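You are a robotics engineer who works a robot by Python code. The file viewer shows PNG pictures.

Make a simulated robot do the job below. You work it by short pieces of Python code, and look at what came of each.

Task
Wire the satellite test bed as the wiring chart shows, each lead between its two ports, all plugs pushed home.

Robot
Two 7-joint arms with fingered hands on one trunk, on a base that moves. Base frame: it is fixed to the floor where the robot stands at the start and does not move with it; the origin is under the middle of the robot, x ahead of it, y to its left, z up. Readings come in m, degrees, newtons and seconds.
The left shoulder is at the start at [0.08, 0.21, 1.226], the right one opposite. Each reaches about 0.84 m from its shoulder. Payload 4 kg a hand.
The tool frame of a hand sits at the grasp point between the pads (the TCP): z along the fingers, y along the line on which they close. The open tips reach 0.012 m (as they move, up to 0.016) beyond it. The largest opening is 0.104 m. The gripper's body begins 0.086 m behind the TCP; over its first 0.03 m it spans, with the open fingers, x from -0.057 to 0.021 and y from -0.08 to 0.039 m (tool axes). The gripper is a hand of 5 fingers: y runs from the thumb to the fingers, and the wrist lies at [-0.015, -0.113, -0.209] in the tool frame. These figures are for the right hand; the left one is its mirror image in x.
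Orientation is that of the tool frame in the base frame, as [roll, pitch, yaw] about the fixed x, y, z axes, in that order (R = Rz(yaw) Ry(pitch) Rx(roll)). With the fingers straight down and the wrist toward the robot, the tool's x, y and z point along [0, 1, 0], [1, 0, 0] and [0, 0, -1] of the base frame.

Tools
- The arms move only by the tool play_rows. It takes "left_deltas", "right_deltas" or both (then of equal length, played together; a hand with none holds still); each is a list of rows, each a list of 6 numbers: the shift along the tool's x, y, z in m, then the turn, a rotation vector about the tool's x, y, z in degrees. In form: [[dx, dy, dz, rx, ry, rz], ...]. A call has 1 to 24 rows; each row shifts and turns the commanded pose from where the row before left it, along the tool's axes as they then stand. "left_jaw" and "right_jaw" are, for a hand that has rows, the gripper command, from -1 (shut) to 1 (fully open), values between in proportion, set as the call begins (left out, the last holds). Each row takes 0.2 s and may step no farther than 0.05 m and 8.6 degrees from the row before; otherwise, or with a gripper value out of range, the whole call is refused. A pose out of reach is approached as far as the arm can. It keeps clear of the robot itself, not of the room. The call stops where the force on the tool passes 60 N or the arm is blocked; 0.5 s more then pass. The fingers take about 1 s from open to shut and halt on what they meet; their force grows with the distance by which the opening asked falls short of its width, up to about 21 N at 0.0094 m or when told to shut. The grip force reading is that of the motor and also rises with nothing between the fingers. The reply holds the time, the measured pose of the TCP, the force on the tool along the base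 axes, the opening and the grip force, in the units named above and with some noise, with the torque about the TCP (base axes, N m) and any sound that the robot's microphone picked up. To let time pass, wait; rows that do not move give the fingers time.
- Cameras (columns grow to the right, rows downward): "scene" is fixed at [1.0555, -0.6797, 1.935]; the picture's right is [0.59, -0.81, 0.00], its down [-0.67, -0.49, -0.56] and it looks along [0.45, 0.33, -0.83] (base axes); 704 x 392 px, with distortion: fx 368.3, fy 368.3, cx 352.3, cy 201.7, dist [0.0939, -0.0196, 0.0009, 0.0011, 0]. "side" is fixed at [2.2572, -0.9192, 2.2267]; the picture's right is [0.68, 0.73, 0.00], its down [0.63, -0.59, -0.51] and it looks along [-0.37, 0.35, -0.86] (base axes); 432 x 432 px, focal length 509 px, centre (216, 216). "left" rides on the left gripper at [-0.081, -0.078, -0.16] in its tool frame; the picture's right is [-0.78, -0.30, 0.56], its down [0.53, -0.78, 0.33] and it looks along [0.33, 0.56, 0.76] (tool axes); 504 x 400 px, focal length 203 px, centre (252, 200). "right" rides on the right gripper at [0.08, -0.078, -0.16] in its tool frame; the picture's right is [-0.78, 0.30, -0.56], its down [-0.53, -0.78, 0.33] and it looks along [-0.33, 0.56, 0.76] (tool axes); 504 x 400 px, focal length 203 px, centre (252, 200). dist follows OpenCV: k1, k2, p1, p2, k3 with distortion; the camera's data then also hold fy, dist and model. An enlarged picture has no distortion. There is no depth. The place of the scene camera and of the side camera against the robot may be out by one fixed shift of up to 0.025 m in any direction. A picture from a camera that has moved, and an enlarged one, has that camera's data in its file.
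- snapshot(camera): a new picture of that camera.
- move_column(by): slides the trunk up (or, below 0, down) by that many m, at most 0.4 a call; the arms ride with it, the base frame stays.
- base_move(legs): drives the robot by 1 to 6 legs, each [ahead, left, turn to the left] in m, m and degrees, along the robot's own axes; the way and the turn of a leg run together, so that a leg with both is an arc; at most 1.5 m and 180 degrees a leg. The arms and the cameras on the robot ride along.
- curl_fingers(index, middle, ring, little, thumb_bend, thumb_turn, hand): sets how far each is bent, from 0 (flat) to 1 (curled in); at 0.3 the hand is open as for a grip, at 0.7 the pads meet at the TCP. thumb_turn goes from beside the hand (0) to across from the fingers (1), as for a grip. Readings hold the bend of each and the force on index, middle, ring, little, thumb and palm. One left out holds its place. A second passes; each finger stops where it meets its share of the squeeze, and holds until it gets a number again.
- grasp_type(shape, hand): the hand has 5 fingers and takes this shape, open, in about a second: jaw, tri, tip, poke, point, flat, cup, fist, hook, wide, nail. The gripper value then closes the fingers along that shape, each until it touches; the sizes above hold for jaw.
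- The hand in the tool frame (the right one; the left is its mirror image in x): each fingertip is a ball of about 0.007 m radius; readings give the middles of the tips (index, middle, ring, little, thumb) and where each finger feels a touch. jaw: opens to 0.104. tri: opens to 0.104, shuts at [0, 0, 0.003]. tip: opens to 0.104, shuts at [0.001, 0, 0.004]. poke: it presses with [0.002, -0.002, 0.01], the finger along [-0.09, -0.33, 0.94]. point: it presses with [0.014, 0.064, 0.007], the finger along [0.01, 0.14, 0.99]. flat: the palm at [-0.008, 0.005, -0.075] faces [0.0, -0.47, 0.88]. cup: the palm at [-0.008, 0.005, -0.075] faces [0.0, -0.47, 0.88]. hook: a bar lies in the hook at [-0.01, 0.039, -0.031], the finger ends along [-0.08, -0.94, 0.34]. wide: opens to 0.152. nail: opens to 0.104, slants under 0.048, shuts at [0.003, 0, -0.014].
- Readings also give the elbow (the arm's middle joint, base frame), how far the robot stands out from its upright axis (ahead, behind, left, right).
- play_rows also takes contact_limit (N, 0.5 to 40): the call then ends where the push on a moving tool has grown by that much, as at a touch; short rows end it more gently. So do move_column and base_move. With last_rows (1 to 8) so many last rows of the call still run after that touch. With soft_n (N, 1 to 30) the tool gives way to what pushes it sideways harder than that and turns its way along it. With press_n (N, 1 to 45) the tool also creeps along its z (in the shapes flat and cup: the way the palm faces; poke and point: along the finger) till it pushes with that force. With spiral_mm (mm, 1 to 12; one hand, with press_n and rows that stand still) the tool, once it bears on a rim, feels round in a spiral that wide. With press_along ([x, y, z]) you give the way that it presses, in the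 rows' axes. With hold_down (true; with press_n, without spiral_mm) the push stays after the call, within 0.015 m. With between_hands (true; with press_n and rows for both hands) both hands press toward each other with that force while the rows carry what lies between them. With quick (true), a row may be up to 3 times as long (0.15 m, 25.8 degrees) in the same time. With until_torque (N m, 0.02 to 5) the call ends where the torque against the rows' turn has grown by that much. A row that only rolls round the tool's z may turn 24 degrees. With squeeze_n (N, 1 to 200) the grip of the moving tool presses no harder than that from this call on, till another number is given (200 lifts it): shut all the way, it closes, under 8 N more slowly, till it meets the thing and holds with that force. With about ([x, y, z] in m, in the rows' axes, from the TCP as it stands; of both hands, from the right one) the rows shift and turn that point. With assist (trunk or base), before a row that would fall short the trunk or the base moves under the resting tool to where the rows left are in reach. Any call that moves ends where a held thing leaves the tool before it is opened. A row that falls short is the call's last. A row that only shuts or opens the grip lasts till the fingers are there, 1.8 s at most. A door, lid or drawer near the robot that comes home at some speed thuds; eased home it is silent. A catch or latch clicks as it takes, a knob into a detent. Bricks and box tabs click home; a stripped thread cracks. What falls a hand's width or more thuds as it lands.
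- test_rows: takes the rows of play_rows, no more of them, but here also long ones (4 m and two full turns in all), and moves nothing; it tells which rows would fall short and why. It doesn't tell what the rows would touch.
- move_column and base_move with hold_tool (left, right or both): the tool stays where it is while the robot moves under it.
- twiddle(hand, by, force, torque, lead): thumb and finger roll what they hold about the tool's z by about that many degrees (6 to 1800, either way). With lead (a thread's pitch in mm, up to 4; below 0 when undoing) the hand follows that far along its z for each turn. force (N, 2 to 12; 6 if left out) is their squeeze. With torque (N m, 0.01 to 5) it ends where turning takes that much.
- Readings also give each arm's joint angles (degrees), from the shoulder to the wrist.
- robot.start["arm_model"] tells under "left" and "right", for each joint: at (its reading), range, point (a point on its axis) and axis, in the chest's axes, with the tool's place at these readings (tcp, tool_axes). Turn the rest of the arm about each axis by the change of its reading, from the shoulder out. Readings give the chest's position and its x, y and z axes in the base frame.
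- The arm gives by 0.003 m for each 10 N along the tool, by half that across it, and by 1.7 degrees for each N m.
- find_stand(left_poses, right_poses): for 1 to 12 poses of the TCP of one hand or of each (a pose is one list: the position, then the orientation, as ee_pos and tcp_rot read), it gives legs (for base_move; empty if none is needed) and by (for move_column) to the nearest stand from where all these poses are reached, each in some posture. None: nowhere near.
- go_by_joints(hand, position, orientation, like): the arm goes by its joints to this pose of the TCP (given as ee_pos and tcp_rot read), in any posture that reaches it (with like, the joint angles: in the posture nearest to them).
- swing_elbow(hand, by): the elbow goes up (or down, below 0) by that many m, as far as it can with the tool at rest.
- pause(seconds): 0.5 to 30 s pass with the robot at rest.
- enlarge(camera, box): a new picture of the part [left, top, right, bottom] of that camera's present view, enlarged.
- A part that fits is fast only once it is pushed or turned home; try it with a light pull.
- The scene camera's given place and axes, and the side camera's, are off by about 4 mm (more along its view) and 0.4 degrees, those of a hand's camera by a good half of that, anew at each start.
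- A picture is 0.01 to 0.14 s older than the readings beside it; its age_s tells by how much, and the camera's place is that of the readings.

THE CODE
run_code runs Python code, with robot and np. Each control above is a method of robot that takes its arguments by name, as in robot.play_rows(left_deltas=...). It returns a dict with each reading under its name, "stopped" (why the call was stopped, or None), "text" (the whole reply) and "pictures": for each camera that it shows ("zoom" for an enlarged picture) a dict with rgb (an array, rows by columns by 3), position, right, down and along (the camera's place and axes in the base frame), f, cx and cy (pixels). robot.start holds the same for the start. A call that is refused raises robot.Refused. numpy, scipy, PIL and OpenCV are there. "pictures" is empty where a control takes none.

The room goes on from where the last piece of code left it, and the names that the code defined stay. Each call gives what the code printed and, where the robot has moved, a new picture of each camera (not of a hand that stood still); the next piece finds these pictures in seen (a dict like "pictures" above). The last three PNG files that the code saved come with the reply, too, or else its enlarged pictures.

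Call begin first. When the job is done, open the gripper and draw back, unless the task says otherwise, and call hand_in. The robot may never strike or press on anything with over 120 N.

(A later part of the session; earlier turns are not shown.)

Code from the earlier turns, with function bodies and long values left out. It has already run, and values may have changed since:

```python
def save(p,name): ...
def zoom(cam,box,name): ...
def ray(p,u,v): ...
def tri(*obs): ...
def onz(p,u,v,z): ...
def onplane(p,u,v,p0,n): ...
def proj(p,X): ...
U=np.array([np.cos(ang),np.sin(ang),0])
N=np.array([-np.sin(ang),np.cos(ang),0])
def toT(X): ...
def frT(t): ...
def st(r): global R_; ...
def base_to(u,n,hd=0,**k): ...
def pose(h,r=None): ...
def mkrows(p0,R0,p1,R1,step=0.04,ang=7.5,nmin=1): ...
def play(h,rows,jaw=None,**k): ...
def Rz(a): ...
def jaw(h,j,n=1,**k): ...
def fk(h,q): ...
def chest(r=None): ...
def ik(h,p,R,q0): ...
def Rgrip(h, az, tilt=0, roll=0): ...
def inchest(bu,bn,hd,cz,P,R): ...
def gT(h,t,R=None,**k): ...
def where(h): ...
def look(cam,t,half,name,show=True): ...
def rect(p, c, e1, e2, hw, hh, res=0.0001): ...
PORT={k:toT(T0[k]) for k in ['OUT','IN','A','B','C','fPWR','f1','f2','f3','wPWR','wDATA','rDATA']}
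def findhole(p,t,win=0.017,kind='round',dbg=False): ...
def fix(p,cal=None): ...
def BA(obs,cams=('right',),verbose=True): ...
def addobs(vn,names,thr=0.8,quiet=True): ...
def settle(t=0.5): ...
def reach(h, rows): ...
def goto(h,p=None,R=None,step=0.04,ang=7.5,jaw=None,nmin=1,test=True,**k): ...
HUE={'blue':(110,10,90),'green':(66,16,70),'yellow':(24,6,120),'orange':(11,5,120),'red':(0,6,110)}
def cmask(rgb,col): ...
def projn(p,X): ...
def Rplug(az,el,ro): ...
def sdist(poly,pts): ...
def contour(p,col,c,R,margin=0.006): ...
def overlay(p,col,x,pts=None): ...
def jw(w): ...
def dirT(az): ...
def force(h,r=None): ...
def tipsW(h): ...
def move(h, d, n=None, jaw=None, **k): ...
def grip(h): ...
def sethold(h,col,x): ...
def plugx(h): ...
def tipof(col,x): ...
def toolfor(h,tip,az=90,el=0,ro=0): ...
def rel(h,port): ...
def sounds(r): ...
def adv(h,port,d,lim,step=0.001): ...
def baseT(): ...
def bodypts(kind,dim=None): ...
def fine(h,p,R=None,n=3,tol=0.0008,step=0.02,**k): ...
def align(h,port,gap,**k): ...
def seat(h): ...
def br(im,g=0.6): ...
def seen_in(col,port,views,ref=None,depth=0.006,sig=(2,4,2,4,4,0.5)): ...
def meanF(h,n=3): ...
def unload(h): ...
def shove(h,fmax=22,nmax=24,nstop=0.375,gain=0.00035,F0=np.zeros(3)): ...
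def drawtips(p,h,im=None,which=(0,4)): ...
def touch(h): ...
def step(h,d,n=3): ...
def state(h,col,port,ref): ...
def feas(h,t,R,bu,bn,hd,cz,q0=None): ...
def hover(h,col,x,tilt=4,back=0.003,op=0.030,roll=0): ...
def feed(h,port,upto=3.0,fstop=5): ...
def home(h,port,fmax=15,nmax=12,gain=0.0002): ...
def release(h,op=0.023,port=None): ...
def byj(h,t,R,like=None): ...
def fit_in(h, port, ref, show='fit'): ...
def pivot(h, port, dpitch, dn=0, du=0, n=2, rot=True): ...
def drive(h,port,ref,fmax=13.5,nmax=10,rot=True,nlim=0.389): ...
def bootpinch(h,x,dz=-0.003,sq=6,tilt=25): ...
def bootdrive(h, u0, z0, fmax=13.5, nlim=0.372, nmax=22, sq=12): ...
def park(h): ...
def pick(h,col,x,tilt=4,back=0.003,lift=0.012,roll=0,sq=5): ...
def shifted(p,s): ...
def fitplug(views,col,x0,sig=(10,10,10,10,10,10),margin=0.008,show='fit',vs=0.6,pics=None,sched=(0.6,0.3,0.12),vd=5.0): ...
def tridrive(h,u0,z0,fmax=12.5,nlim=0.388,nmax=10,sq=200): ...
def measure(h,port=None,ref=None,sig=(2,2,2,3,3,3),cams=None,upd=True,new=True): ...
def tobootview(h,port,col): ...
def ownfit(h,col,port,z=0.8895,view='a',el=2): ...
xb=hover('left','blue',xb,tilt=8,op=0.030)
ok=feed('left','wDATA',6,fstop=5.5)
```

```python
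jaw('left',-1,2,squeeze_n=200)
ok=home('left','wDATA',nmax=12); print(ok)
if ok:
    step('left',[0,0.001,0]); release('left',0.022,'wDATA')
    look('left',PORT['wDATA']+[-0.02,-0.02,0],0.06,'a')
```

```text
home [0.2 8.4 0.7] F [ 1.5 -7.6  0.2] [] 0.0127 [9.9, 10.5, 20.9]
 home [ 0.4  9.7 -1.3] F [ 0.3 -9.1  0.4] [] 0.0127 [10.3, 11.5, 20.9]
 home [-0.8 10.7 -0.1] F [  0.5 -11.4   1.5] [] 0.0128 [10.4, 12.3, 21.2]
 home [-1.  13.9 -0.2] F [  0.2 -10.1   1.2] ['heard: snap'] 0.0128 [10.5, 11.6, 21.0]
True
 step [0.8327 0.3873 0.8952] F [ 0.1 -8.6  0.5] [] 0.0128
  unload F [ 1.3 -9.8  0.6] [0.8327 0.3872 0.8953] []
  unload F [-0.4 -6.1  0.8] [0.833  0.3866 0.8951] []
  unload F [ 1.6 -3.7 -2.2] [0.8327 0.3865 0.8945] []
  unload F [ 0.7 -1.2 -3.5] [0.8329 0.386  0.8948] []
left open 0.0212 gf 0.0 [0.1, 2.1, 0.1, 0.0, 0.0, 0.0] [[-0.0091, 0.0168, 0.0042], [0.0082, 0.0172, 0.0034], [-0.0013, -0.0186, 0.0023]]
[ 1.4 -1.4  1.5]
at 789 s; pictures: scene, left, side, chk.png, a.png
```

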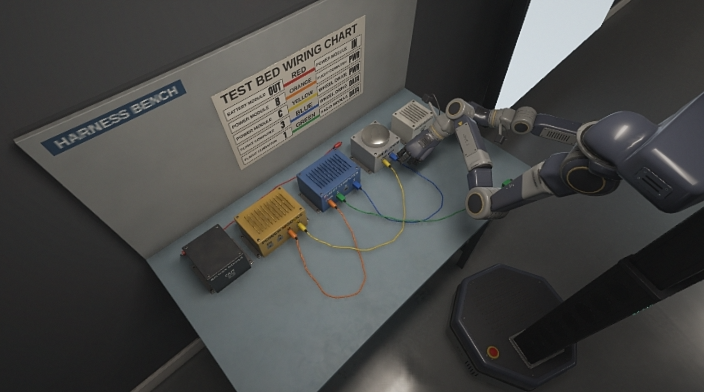

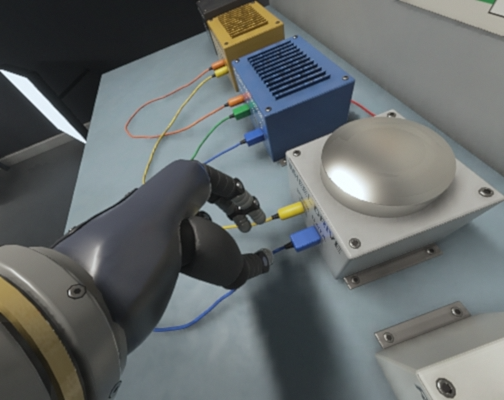

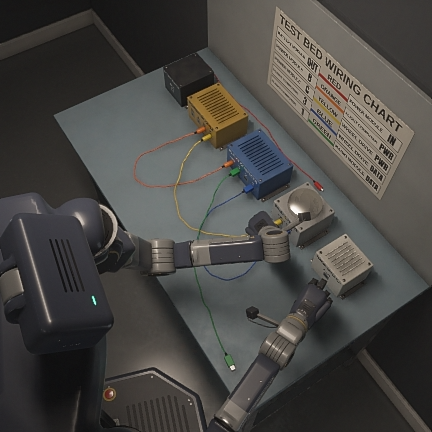

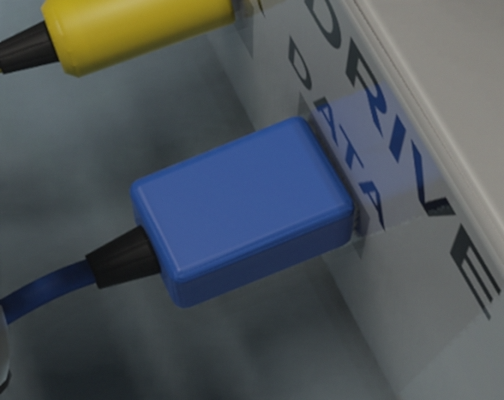

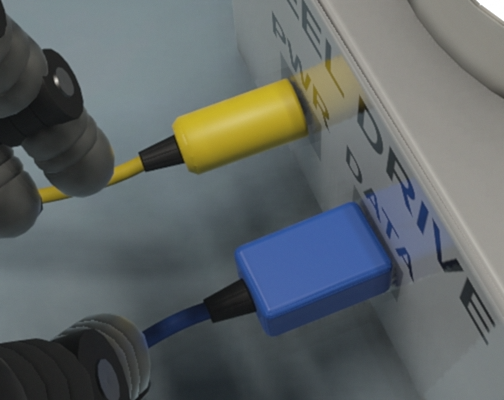

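```python
def edgeview(h,u,z=0.93):
    R=Rgrip(h,90,10,0); fine(h,frT([u,0.3495,z]),R); settle()
def gapimg(h,port,half=0.016):
    p=fix(look(h,PORT[port]+[0,-0.003,0.004],0.02,'gap',show=False)); print(port,'cam',toT(p['position']))
    im,xs,ys=rect(p,frT(PORT[port]+[0,-0.004,0.005]),U,-N,half,0.012,0.00008); return br(im,0.7)
edgeview('left',0.80)
save(np.hstack([gapimg('left','wPWR'),gapimg('left','wDATA')]),'t.png')
```

```text
wPWR cam [0.8774 0.4031 1.0993]
wDATA cam [0.8774 0.4031 1.0993]
at 791 s; pictures: scene, left, side, t.png
```

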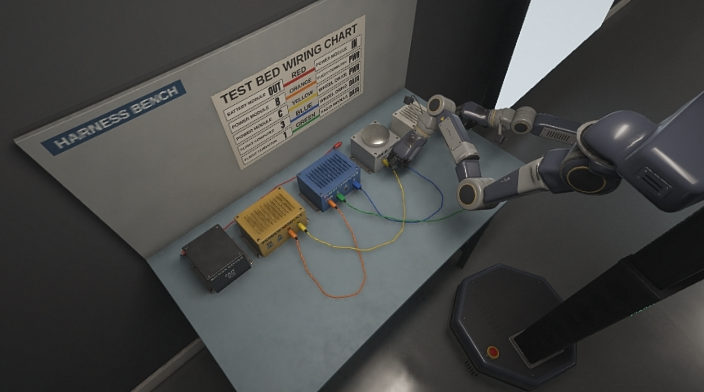

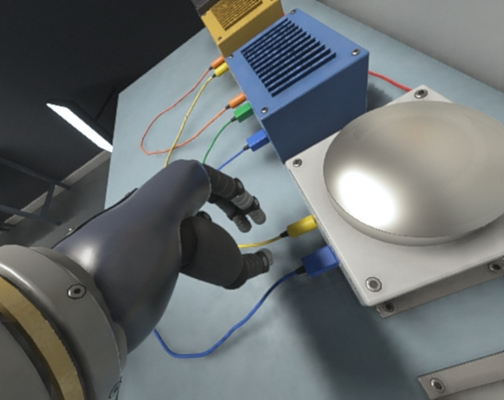

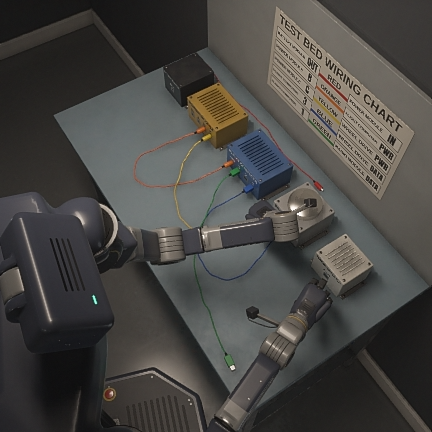

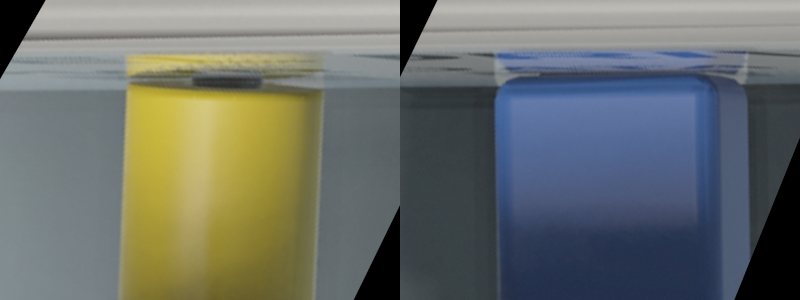

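```python
park('right'); gT('left',[0.82,0.28,1.02],Rgrip('left',70,10,0)); park('left')
base_to(1.10,-0.34,-20); base_to(1.17,-0.30,-20)
xg=np.r_[toT(onz(seen['side'],229,361,0.874))[:2]+[0.004,0.002],0.858,-10,0,0]; print(xg)
gT('left',[xg[0]-0.04,xg[1]+0.025,0.95],Rgrip('left',-10,5,0)); settle(); where('left')
look('left',xg[:3],0.06,'g1',show=False)
xg=fitplug(['g1'],'green',xg,sig=(15,15,0.3,30,0.5,0.3),margin=0.02,sched=(3,1.5,0.6,0.3,0.12),vd=1)
```

```text
right T [1.3952 0.0297 1.0693] q [23.9, 1.0, -8.5, 132.8, 0.4, -81.7, -0.1] elbow [ 1.203 -0.289  1.019] F [-0.3  0.3 -0.6] open 0.0211
left T [0.8501 0.2195 1.0733] q [72.4, 4.4, -59.0, 132.0, 1.0, -82.0, 3.7] elbow [ 0.792 -0.147  1.022] F [1.1 1.1 0.6] open 0.0218
base [ 1.1017 -0.3373] -20.22 None
base [ 1.1619 -0.3027] -20.22 None
[  1.0522   0.0457   0.858  -10.       0.       0.    ]
left T [1.0098 0.0713 0.9503] q [75.5, -32.6, -23.2, 132.0, 17.8, -79.0, -46.3] elbow [ 1.138 -0.265  1.08 ] F [-0.3  0.8  0.8] open 0.0218
fit green [1.0565 0.0449 0.858 ] [-7.   0.2  0.1] sd [0.59 0.55 0.29 0.38 0.47 0.29] inl [0.81] vs [0.  0.  0.1]
at 805 s; pictures: scene, right, left, side, fit.png
```

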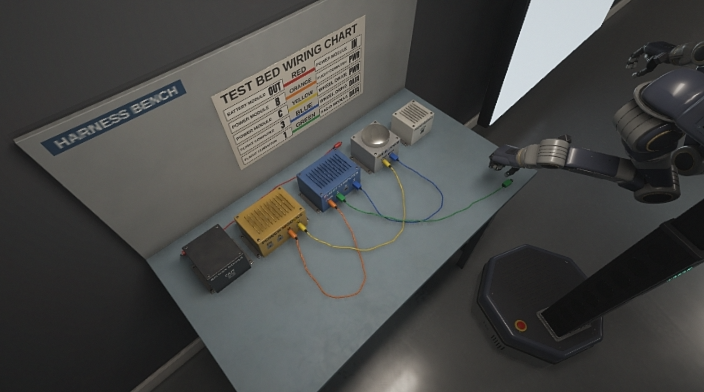

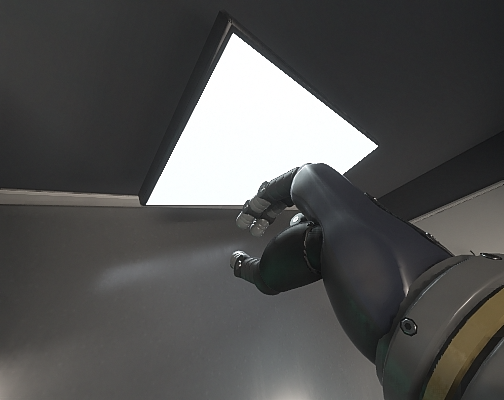

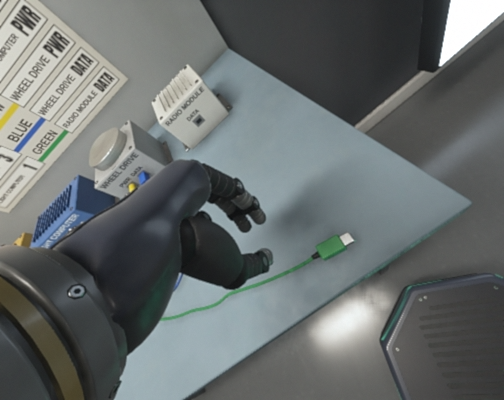

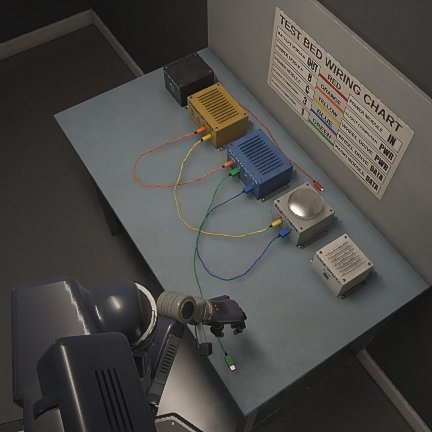

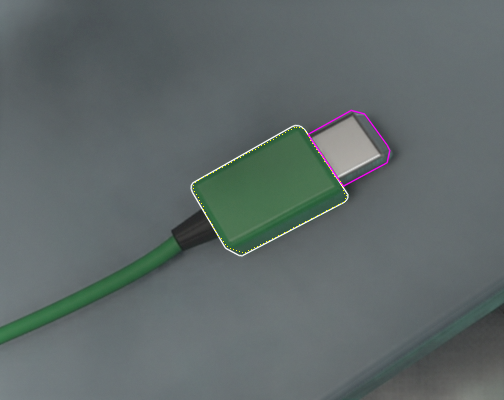

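```python
xg=hover('left','green',xg,tilt=8,op=0.030)
ok=pick('left','green',xg,tilt=8,back=0.0035,sq=8); print(ok)
if ok:
    gT('left',[1.03,0.08,0.92],Rgrip('left',5,8,0),step=0.015,ang=5)
    gT('left',[1.005,0.20,0.92],Rgrip('left',50,8,0),step=0.015,ang=5); where('left')
    gT('left',[1.008,0.30,0.91],Rgrip('left',88,8,0),step=0.015,ang=5); where('left'); seat('left')
    jaw('left',-1,2,squeeze_n=14)
    align('left','rDATA',0.038); where('left'); seat('left')
    gT('right',[1.35,0.20,1.0],Rgrip('right',180,0,25))
    gT('right',[1.225,0.32,0.955],Rgrip('right',200,0,37)); settle(); where('right')
    x=measure('left','rDATA',None,sig=(1.5,1.5,1.5,4,4,4))
```

```text
left T [1.0533 0.0451 0.8886] q [72.7, -45.9, -19.5, 124.2, 20.2, -60.9, -52.2] elbow [ 1.175 -0.298  1.126] F [-0.8 -0.4  0. ] open 0.0284
fit green [1.0578 0.0453 0.858 ] [-6.5  0.   0. ] sd [0.63 0.65 0.3  0.45 0.5  0.3 ] inl [0.54] vs [-0.   0.   0.8]
STOP: stopped in row 13 (left hand): the force on the tool changed by as much as was asked; the commanded pose now lies on the row's line, as far along as the tool got
  off by 0.009 0.4
left T [1.0553 0.048  0.8626] q [71.6, -45.1, -18.4, 119.0, 22.4, -55.6, -53.9] elbow [ 1.17  -0.3    1.124] F [-0.1 -0.1  1.3] open 0.0289
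[0.1, 1.8, 0.0, 0.0, 0.0, 0.0]
left T [1.0547 0.0474 0.8639] q [71.4, -45.3, -18.1, 119.2, 22.7, -55.6, -54.1] elbow [ 1.172 -0.305  1.126] F [-0.6 -0.4  1.6] open 0.0285
  contact angles [3.0, -1.0, 1.0] touch z [0.0038, 0.0042, 0.0027] open 0.0123 ff [4.2, 4.5, 8.0] z 0.8632 F [-0.3  0.7  0.8]
in hand [-2.7249 -1.1609  5.6239] [-180.    -7.9  179.8]
  contact angles [8.0, -1.0, 11.0] touch z [0.0042, 0.0042, 0.0038] open 0.0122 ff [4.0, 3.7, 7.8] z 0.8743 F [-0.6 -0.2 -0.2]
True
left T [1.0039 0.1989 0.9217] q [105.8, -31.5, -75.6, 108.0, -45.6, -63.5, 38.5] elbow [ 1.155 -0.187  1.065] F [ 0.1  0.  -0.5] open 0.0122
left T [1.0071 0.2991 0.9079] q [-5.9, 30.0, 15.1, 69.0, -46.0, -96.0, 97.8] elbow [ 1.062 -0.037  1.05 ] F [-0.2  0.7 -0.6] open 0.0141
  contact angles [8.0, 5.0, 10.0] touch z [0.0045, 0.0034, 0.0036] open 0.0141 ff [4.0, 4.1, 8.1] z 0.9079 F [-0.2  0.7 -0.6]
aligned [  0.1 -37.1  -0.8] [90.2 -0.2 -0.2]
left T [1.009  0.3355 0.8937] q [-3.2, 37.5, 15.5, 55.4, -47.0, -92.0, 102.4] elbow [ 1.068 -0.006  1.072] F [ 0.4 -0.1  0.2] open 0.0121
  contact angles [-5.0, 9.0, 4.0] touch z [0.0034, 0.0043, 0.0035] open 0.0121 ff [7.6, 6.3, 13.8] z 0.8937 F [ 0.4 -0.1  0.2]
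right T [1.2278 0.3224 0.9586] q [-9.3, 33.1, -38.9, 59.0, 12.5, -12.3, 8.2] elbow [ 1.434 -0.153  1.064] F [ 0.8 -0.7 -0.6] open 0.0211
hole rDATA seen by right 0.94 [ 1.3 -0.  -0.3]
fit green [1.0092 0.3363 0.8871] [86.5  0.9 -0.1] sd [0.53 0.49 0.51 1.03 1.37 1.62] inl [0.15, 0.42] vs [-0.8 -0.5  4.7  0.1  0.   5.7]
in hand [-0.0862 -0.1784  6.2827] [-176.2   -6.8  179.4]
tip - port (mm) [  0.9 -39.8  -1.7]
at 834 s; pictures: scene, right, left, side, f0.png, fit.png
```

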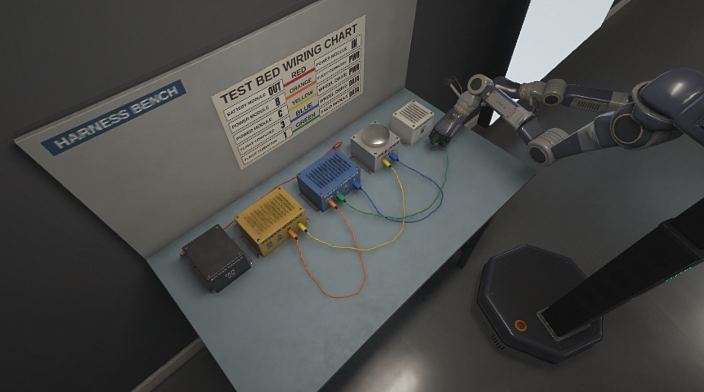

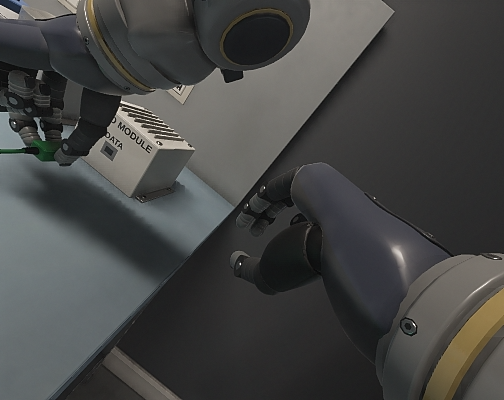

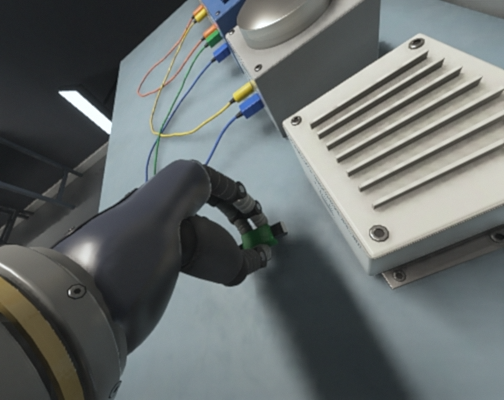

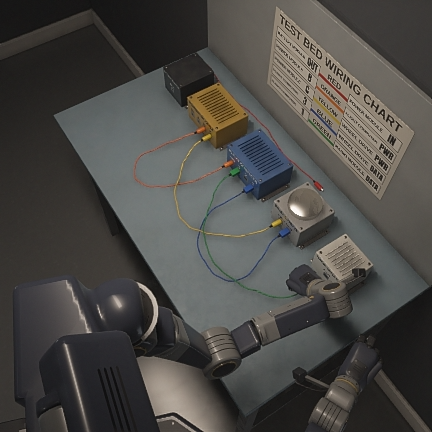

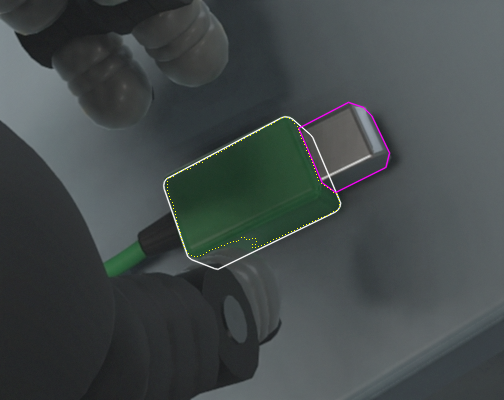

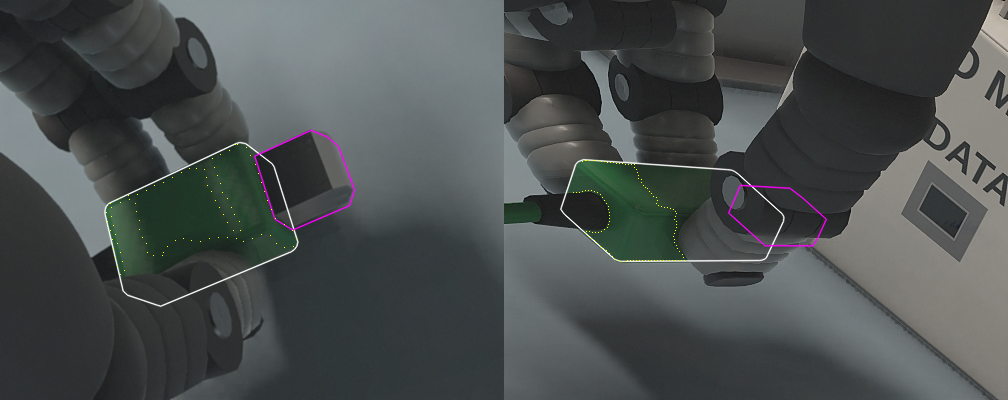

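```python
HUE['green']=(66,14,90)
align('left','rDATA',0.026)
x=measure('left','rDATA',None,sig=(1.5,1.5,1.5,3,3,3))
align('left','rDATA',0.009)
ok=feed('left','rDATA',6,fstop=5.5); print(ok); seat('left')
x=measure('left','rDATA',None,upd=False,sig=(2,4,2,2,2,2))
```

```text
aligned [  0.5 -26.2   0.9] [89.6 -0.1  0.2]
hole rDATA seen by right 0.58 [ 1.2  0.  -0.8]
using last ref
fit green [1.0104 0.3494 0.8891] [91.2 -2.1  1.2] sd [0.5  0.5  0.47 0.81 1.2  1.52] inl [0.29, 0.43] vs [-0.1  0.4  7.3  0.  -0.1  5.9]
in hand [ 0.4666 -0.2788  7.2487] [-177.7   -8.9 -179.4]
tip - port (mm) [ -0.1 -26.6  -1.1]
aligned [-0.3 -8.9 -0.4] [89.7 -0.2 -0.2]
 feed [ 0.2 -6.2 -1.5] F [-0.  -0.5  0.1] []
 feed [ 3.  -3.4 -0.9] F [-0.3  0.1 -1.1] []
 feed [ 0.2  0.5 -0.2] F [ 0.5 -0.3  0.4] []
 feed [ 0.2  4.1 -0.8] F [ 0.8 -3.7  0.5] []
 feed [-0.4  4.1 -0.2] F [ 1.  -3.1  0.1] []
 feed [-0.5  4.4 -0.7] F [-0.8 -3.  -0.1] []
 feed [-0.6  7.6 -0.9] F [ 0.4 -2.6 -0.6] []
True
  contact angles [-10.0, 4.0, 6.0] touch z [0.0036, 0.004, 0.0035] open 0.0126 ff [6.8, 6.4, 13.9] z 0.8958 F [ 0.4 -2.6 -0.6]
hole rDATA seen by right 0.21 [ 4.  -0.  -1.4]
using last ref
fit green [1.01   0.3823 0.8886] [89.  -0.3  1. ] sd [0.53 0.58 0.47 1.   0.83 1.31] inl [0.26, 0.52] vs [ 0.   0.1  0.2 -0.  -0.   5.2]
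tip - port (mm) [ 0.5  6.2 -0.7]
at 845 s; pictures: scene, left, side, fit.png
```

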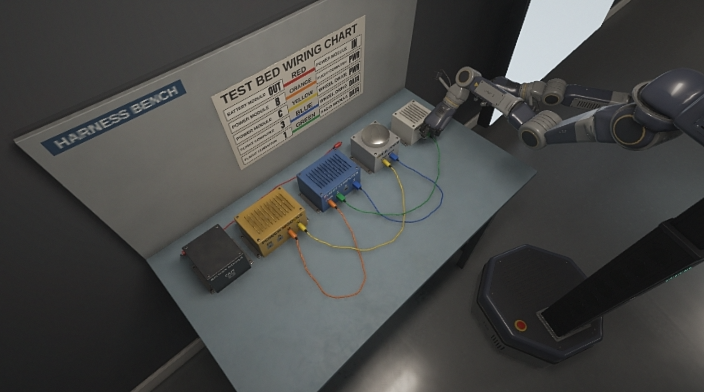

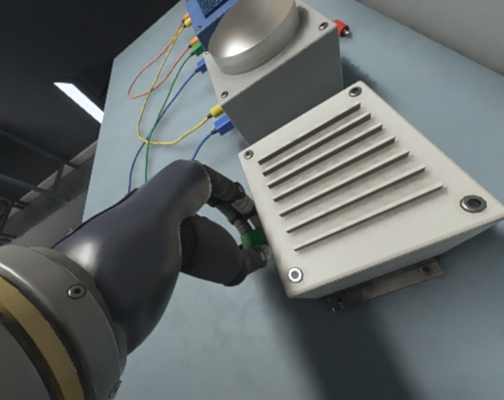

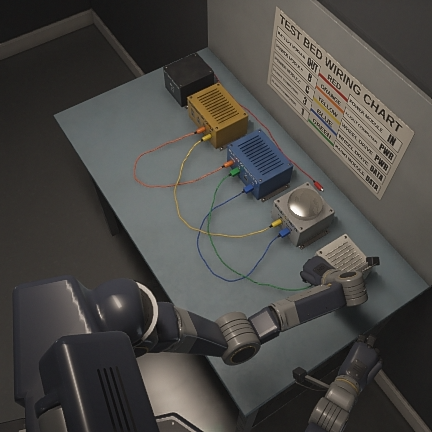

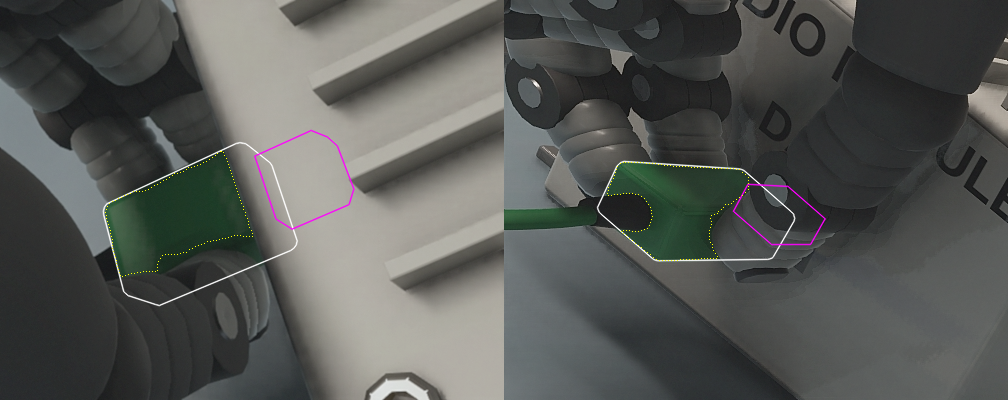

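```python
jaw('left',-1,2,squeeze_n=200)
ok=home('left','rDATA',nmax=12); print(ok)
if ok:
    step('left',[0,0.0015,0]); release('left',0.024,'rDATA')
    edgeview('left',0.98); save(gapimg('left','rDATA'),'t.png')
```

```text
home [ 1.3  8.3 -1.7] F [ 1.  -6.4 -0.2] [] 0.0119 [9.7, 9.7, 19.9]
 home [-0.3  9.1  0.1] F [ 1.  -5.8  0.4] [] 0.0119 [10.0, 9.9, 19.6]
 home [-0.3  9.8 -0.7] F [-0.6 -9.1  0.6] [] 0.0119 [10.5, 9.5, 19.7]
 home [-1.4 10.6 -1.1] F [ -0.6 -11.    1.6] [] 0.0119 [10.0, 10.2, 20.1]
 home [ 0.3 13.1 -1.5] F [-0.8 -9.7  0.1] ['heard: snap'] 0.0119 [10.7, 9.7, 19.8]
True
 step [1.0101 0.3889 0.895 ] F [  0.5 -10.5   1.5] [] 0.0119
  unload F [ -0.3 -11.3   1.5] [1.0101 0.3889 0.895 ] []
  unload F [-0.6 -5.5  0.3] [1.0101 0.3883 0.895 ] []
  unload F [ 0.9 -2.3 -1.7] [1.0112 0.3898 0.8958] []
left open 0.0234 gf 0.1 [0.0, 0.0, 0.0, 0.0, 0.2, 0.1] [[-0.0092, 0.0189, 0.0038], [0.009, 0.0198, 0.0038], [0.0, -0.0197, 0.0029]]
[ 0.2  0.2 -0.8]
rDATA cam [1.0572 0.4058 1.0976]
at 859 s; pictures: scene, left, side, chk.png, t.png
```

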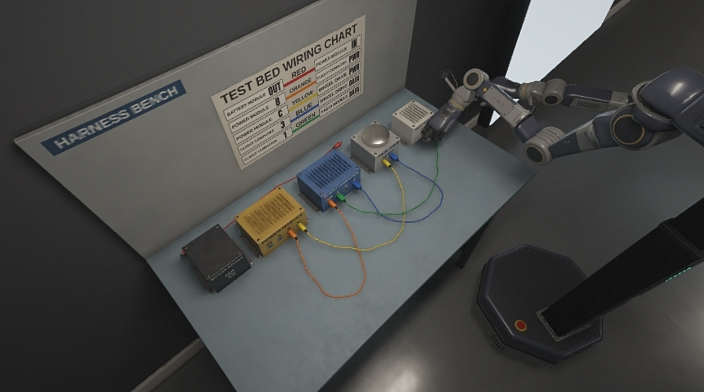

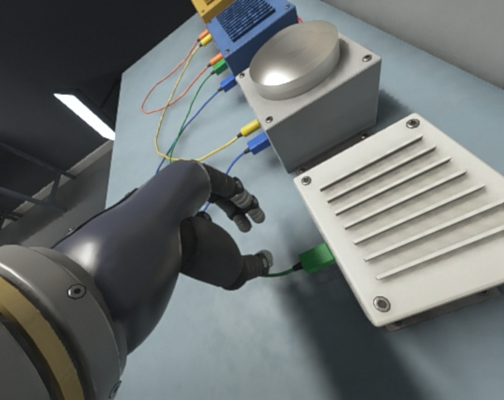

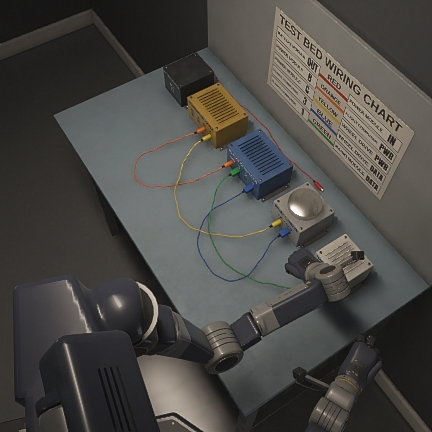

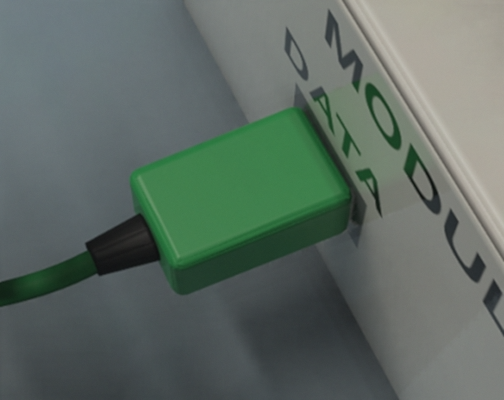

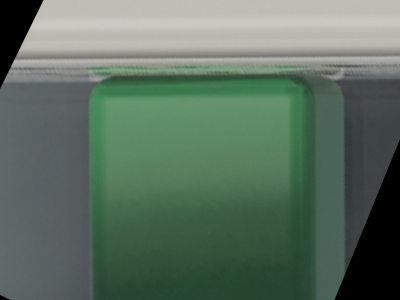

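```python
park('right'); gT('left',[1.0,0.28,1.02],Rgrip('left',60,10,0))
try: park('left')
except Exception as ex: print(str(ex)[:200])
base_to(0.80,-0.32,-20); base_to(0.80,-0.17,-20); where('left'); where('right'); print(R_['chest position'])
gT('left',[0.70,0.50,1.06],Rgrip('left',0,0,0)); settle(); where('left')
xr=np.array([0.742,0.596,0.858,0,0,0])
look('left',xr[:3],0.09,'g1')
xr=fitplug(['g1'],'red',xr,sig=(15,15,0.3,30,0.5,0.3),margin=0.02,sched=(3,1.5,0.6,0.3,0.12),vd=1)
```

```text
right T [1.5824 0.0029 1.0704] q [25.9, 1.5, -11.5, 132.0, 0.3, -81.0, 0.4] elbow [ 1.384 -0.312  1.021] F [-0.3  0.1 -0.4] open 0.0211
left T [1.0384 0.2007 1.0676] q [5.3, 1.4, 12.2, 131.8, 1.9, -80.9, -2.0] elbow [ 0.997 -0.168  1.022] F [1.1 0.3 1. ] open 0.0234
base [ 0.8103 -0.3209] -20.92 None
base [ 0.803  -0.1682] -19.619999999999997 None
left T [0.67   0.3346 1.0691] q [5.3, 1.4, 12.1, 131.9, 1.9, -81.1, -1.7] elbow [ 0.631 -0.035  1.02 ] F [0.5 0.3 0.5] open 0.0234
right T [1.2138 0.1409 1.0701] q [25.8, 1.7, -11.5, 131.9, 0.2, -81.1, 0.5] elbow [ 1.02  -0.173  1.021] F [-0.2 -1.1  0. ] open 0.0211
[1.739, -0.8132, 1.3216]
left T [0.6987 0.5035 1.06  ] q [6.1, 40.6, 9.7, 85.6, -8.9, -88.6, 1.5] elbow [0.678 0.155 1.081] F [ 0.  -0.2  0.3] open 0.0234
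fit red [0.7421 0.5996 0.8581] [ 0.8  0.4 -0. ] sd [0.58 0.65 0.29 0.34 0.45 0.3 ] inl [0.9] vs [0.3 0.2 1.3]
at 874 s; pictures: scene, right, left, side, g1.png, fit.png
```

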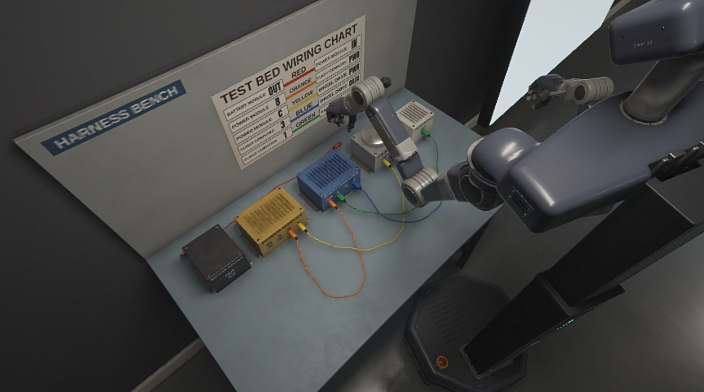

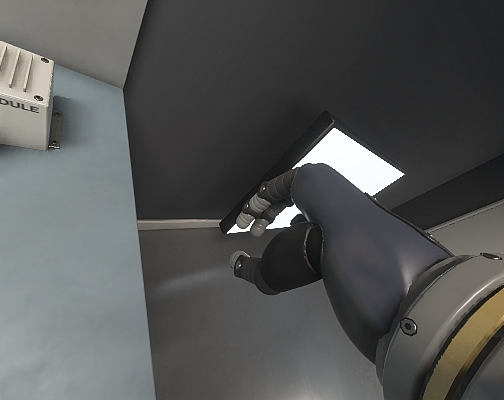

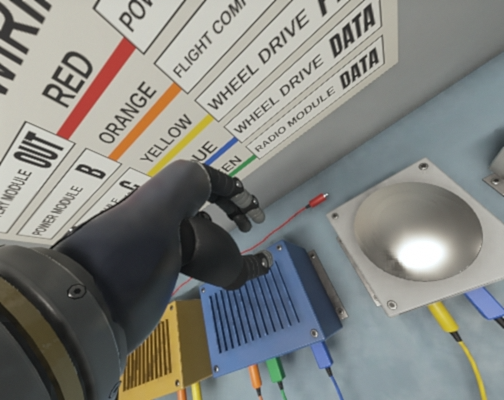

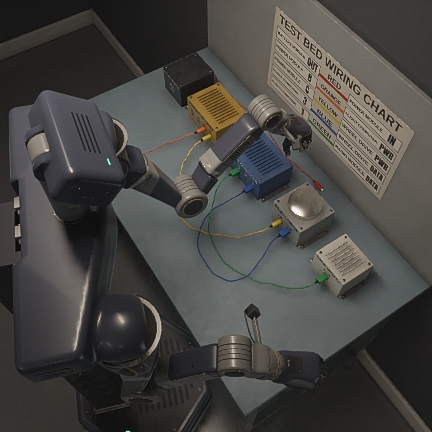

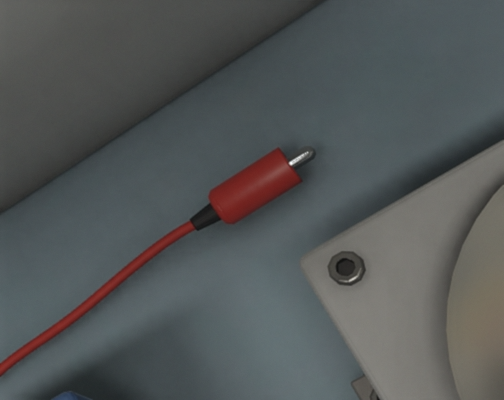

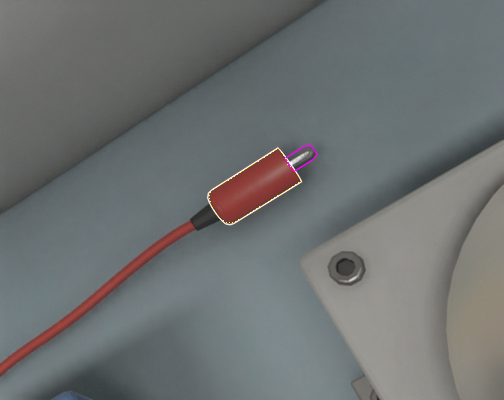

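```python
st(robot.move_column(by=-0.045))
Rg=Rgrip('left',0,3,7); g=np.array([0.739,0.595,0.98])
gT('left',g+[0,-0.02,0.02],Rg,jaw=jw(0.022)); fine('left',frT(g),Rg,contact_limit=3); where('left')
g[2]=0.89; goto('left',frT(g),Rg,step=0.005,contact_limit=3); where('left'); print(R_['left_finger forces'])
look('left',xr[:3],0.05,'g1',show=False)
xr=fitplug(['g1'],'red',xr,sig=(10,10,0.3,15,0.5,0.3),margin=0.008,sched=(1.5,0.6,0.3,0.12),vd=1)
```

```text
left T [0.7391 0.5965 0.9803] q [5.3, 47.0, 9.4, 62.4, -9.1, -64.3, 6.8] elbow [0.686 0.179 1.059] F [ 0.2  0.2 -0.1] open 0.0228
left T [0.7372 0.5948 0.8903] q [5.7, 41.7, 9.6, 53.6, -9.2, -50.5, 8.4] elbow [0.677 0.158 1.038] F [-0.4 -0.2  0.4] open 0.0228
[0.0, 0.1, 0.0, 0.1, 0.1, 0.0]
fit red [0.7452 0.5976 0.8582] [ 1.2  0.5 -0. ] sd [0.66 0.65 0.29 0.44 0.5  0.3 ] inl [0.66] vs [0.1 0.1 0.7]
at 883 s; pictures: scene, right, left, side, fit.png
```

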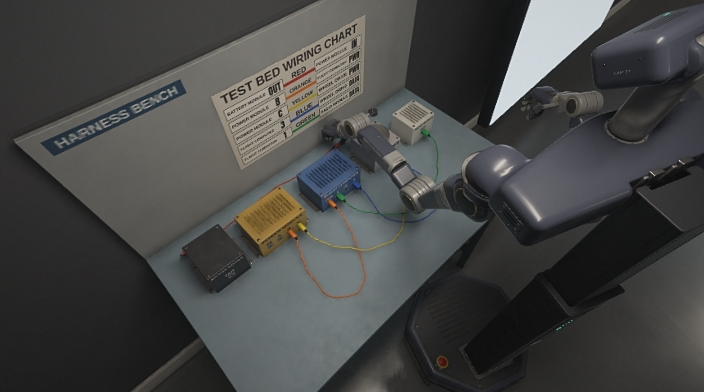

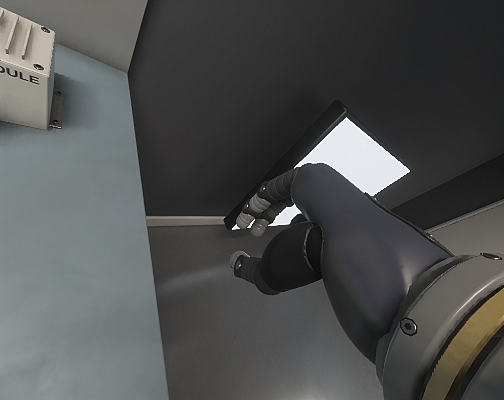

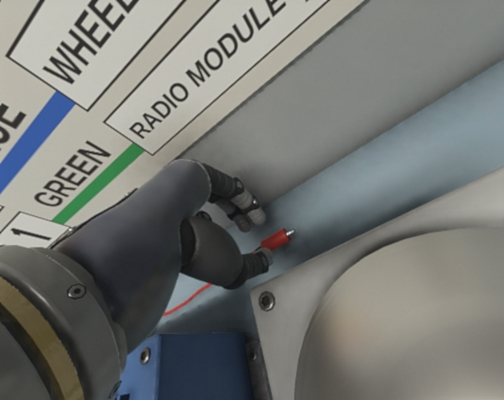

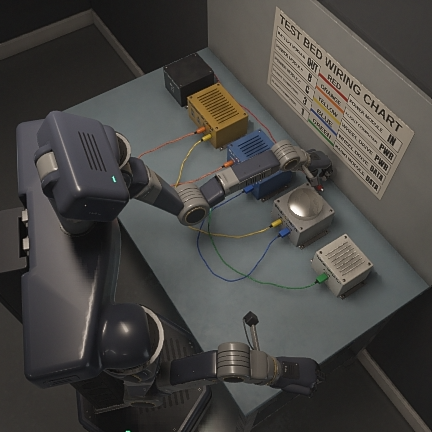

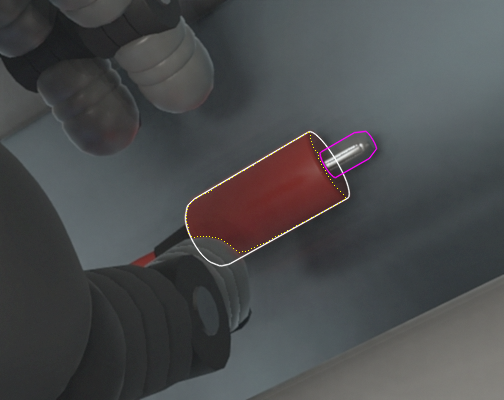

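```python
g=np.array([0.742,0.596,0.874]); fine('left',frT(g),Rg,contact_limit=3); where('left')
g[2]=0.856; goto('left',frT(g),Rg,step=0.001,contact_limit=2.5); where('left'); print(R_['left_finger forces'],R_.get('left_touch'))
t=toT(pose('left')[0])
if t[2]<0.867:
    jaw('left',-1,1,squeeze_n=4); jaw('left',-1,1); seat('left')
    move('left',[-0.008,-0.011,0.0008],6,contact_limit=4); seat('left'); where('left')
    jaw('left',jw(0.024),1); move('left',[0,0,0.02],3,contact_limit=3)
    t=toT(pose('left')[0]); xr[:2]=[t[0]+0.003,t[1]]
    Rg=Rgrip('left',0,4,0); fine('left',frT([t[0],t[1],0.888]),Rg,contact_limit=3); where('left'); print(R_['left_finger forces'])
    look('left',xr[:3],0.05,'g1',show=False)
    xr=fitplug(['g1'],'red',xr,sig=(10,10,0.3,15,0.5,0.3),margin=0.008,sched=(1.5,0.6,0.3,0.12),vd=1)
```

```text
left T [0.7416 0.5957 0.8721] q [5.5, 41.9, 9.5, 50.0, -9.9, -47.7, 9.5] elbow [0.681 0.161 1.039] F [ 0.1  1.  -0.6] open 0.0228
STOP: stopped in row 11 (left hand): the force on the tool changed by as much as was asked; the commanded pose now lies on the row's line, as far along as the tool got
  off by 0.0081 0.3
left T [0.7427 0.5958 0.8641] q [5.4, 41.4, 9.4, 49.0, -10.2, -45.7, 9.9] elbow [0.679 0.157 1.036] F [0.  0.5 1.1] open 0.0227
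[0.0, 0.0, 0.0, 0.1, 0.2, 0.0] None
  contact angles [16.0, 14.0, 21.0] touch z [0.0061, 0.0053, 0.0051] open 0.009 ff [2.6, 2.3, 4.7] z 0.8642 F [-0.1  0.5  1. ]
  contact angles [13.0, 7.0, 24.0] touch z [0.0056, 0.0045, 0.0054] open 0.0089 ff [2.4, 2.2, 4.4] z 0.8651 F [ 0.2 -0.6  0.1]
left T [0.7355 0.5847 0.8651] q [5.6, 38.7, 9.6, 53.5, -9.1, -47.3, 8.7] elbow [0.678 0.145 1.03 ] F [ 0.2 -0.6  0.1] open 0.0089
left T [0.7334 0.5847 0.8888] q [6.9, 45.5, 10.2, 50.1, -7.2, -58.0, 6.7] elbow [0.676 0.174 1.056] F [ 0.4  0.8 -0.3] open 0.0224
[0.1, 0.0, 0.0, 0.0, 0.1, 0.1]
fit red [0.7381 0.5845 0.8582] [0.9 0.6 0. ] sd [0.66 0.63 0.29 0.37 0.5  0.3 ] inl [0.62] vs [0.1 0.1 0.5]
at 897 s; pictures: scene, left, side, fit.png
```

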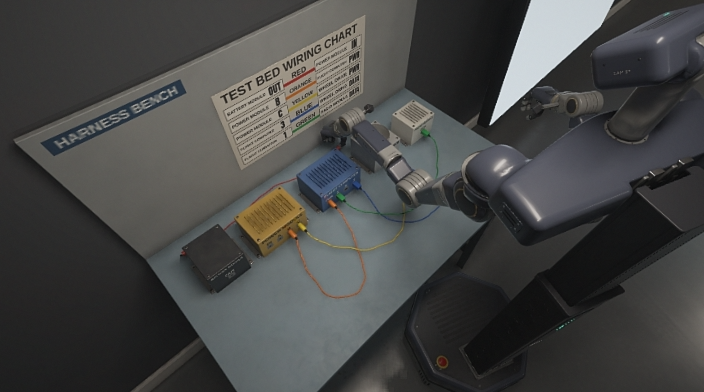

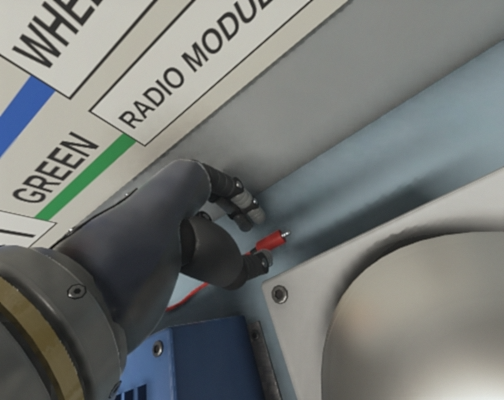

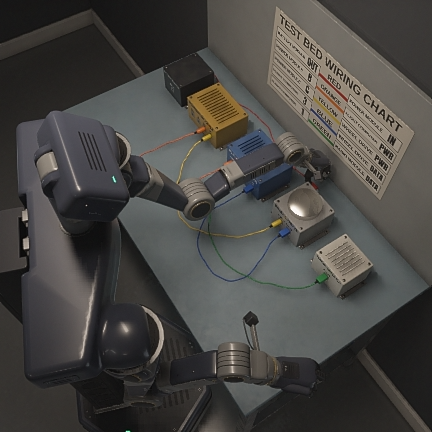

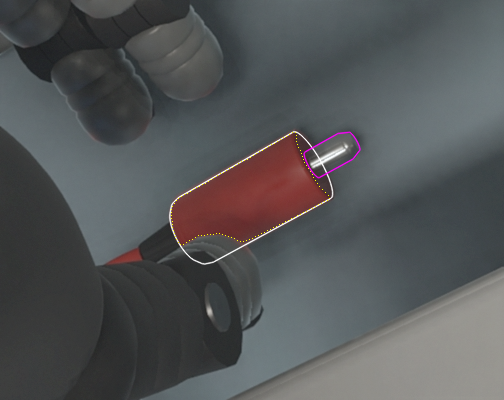

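```python
ok=pick('left','red',xr,tilt=3,back=0.002,sq=6); print(ok)
if ok:
    t=toT(pose('left')[0]); goto('left',frT([t[0],0.585,1.0]),None,step=0.008,contact_limit=4); seat('left'); where('left')
    for k in range(3): settle(1.5); seat('left')
    look('left',toT(pose('left')[0]),0.04,'a')
```

```text
STOP: stopped in row 14 (left hand): the force on the tool changed by as much as was asked; the commanded pose now lies on the row's line, as far along as the tool got
  off by 0.0097 0.2
left T [0.7368 0.5834 0.8636] q [6.3, 44.6, 9.6, 46.5, -9.7, -53.6, 9.6] elbow [0.681 0.171 1.047] F [0.2 1.  0.9] open 0.0233
[0.0, 0.1, 0.0, 0.0, 0.0, 0.1]
left T [0.7359 0.5853 0.8616] q [6.4, 45.0, 9.6, 45.8, -9.7, -53.3, 9.6] elbow [0.68  0.173 1.05 ] F [-0.6  0.8  0. ] open 0.0232
  contact angles [2.0, 18.0, 6.0] touch z [0.0046, 0.0053, 0.0037] open 0.0099 ff [3.0, 2.4, 6.0] z 0.8619 F [-0.4 -1.4  0.6]
in hand [-2.3437 -0.9919  4.0193] [ 179.9   -2.8 -180. ]
  contact angles [6.0, 21.0, 11.0] touch z [0.0049, 0.0054, 0.0042] open 0.0102 ff [3.2, 2.4, 5.8] z 0.8732 F [-0.6  0.3 -0.3]
True
  contact angles [7.0, 16.0, 1.0] touch z [0.0051, 0.0051, 0.0032] open 0.0102 ff [3.2, 2.5, 5.7] z 1.0023 F [ 0.6 -0.6 -0.3]
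left T [0.7346 0.5866 1.0023] q [6.1, 53.1, 9.1, 59.5, -9.5, -74.9, 7.3] elbow [0.691 0.2   1.08 ] F [ 0.6 -0.6 -0.3] open 0.0102
  contact angles [7.0, -4.0, 4.0] touch z [0.0048, 0.0041, 0.0035] open 0.0108 ff [2.9, 2.7, 5.6] z 1.0026 F [-0.3 -0.7 -0.6]
  contact angles [10.0, -2.0, 8.0] touch z [0.0053, 0.0043, 0.004] open 0.0094 ff [2.5, 2.9, 5.8] z 1.0026 F [ 0.8 -0.7  0.6]
  contact angles [13.0, 5.0, -2.0] touch z [0.0055, 0.005, 0.0029] open 0.0094 ff [2.5, 2.9, 5.7] z 1.0026 F [-0.4  1.1 -0.2]
at 916 s; pictures: scene, left, side, a.png
```

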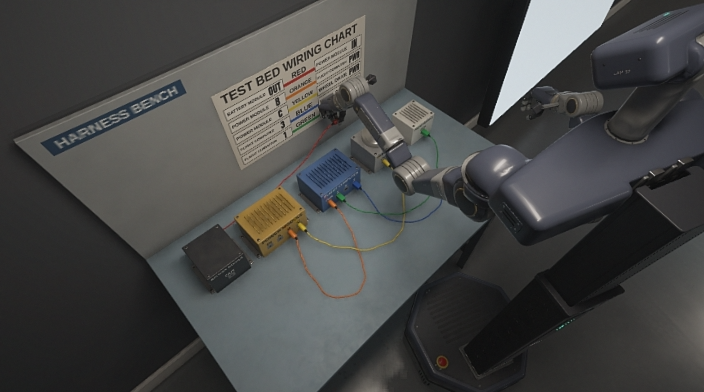

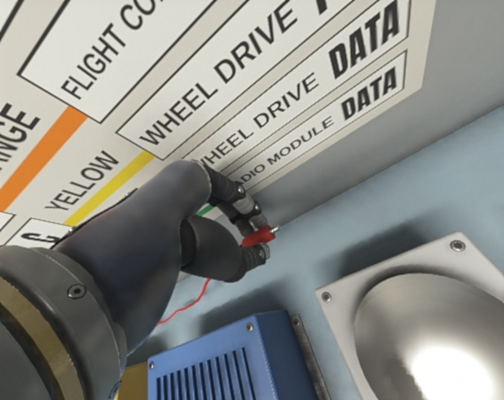

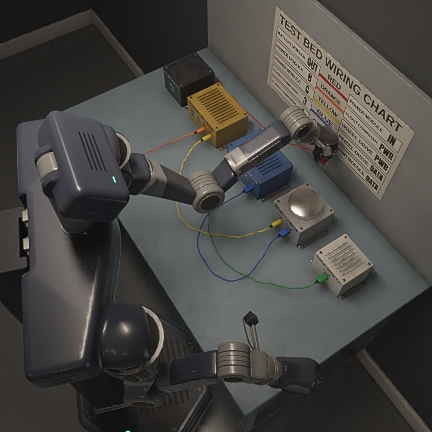

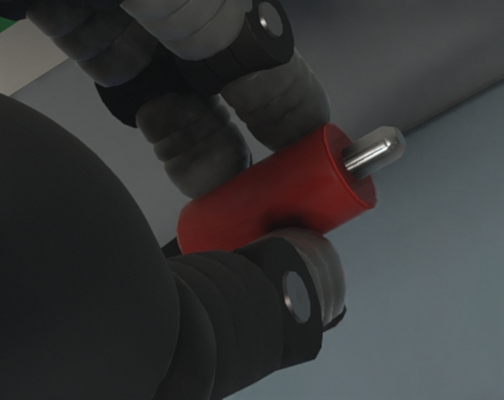

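```python
gT('left',[0.725,0.58,1.16],Rgrip('left',20,35,0),step=0.012,ang=4); seat('left'); where('left')
r=st(robot.move_column(by=0.16,contact_limit=4)); print(r['stopped']); seat('left'); where('left')
gT('left',[0.715,0.58,1.42],Rgrip('left',40,65,0),step=0.010,ang=4); seat('left'); where('left'); print(R_['chest position'])
look('side',[0.6,0.59,0.95],0.25,'a');
```

```text
contact angles [1.0, 9.0, 6.0] touch z [0.0044, 0.0055, 0.0038] open 0.0094 ff [2.6, 2.9, 5.7] z 1.1579 F [-0.7  0.2 -0.4]
left T [0.7255 0.5778 1.1579] q [5.5, 59.9, 21.8, 76.5, -2.1, -87.3, 26.5] elbow [0.699 0.22  1.107] F [-0.7  0.2 -0.4] open 0.0094
None
  contact angles [8.0, -11.0, 2.0] touch z [0.0051, 0.0034, 0.0033] open 0.0096 ff [3.1, 2.8, 5.9] z 1.3172 F [ 0.9  0.8 -0.3]
left T [0.7245 0.5793 1.3172] q [5.4, 60.2, 22.0, 76.3, -2.3, -87.4, 26.4] elbow [0.699 0.222 1.268] F [ 0.9  0.8 -0.3] open 0.0096
  contact angles [5.0, 20.0, 5.0] touch z [0.0049, 0.0057, 0.0038] open 0.0093 ff [2.5, 2.7, 5.2] z 1.4204 F [ 0.3 -1.4 -0.5]
left T [0.7151 0.5782 1.4204] q [-2.7, 57.8, 30.6, 92.3, -3.8, -75.6, 49.8] elbow [0.728 0.202 1.259] F [ 0.3 -1.4 -0.5] open 0.0093
[1.7406, -0.8121, 1.4345]
at 933 s; pictures: scene, right, left, side, a.png
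```

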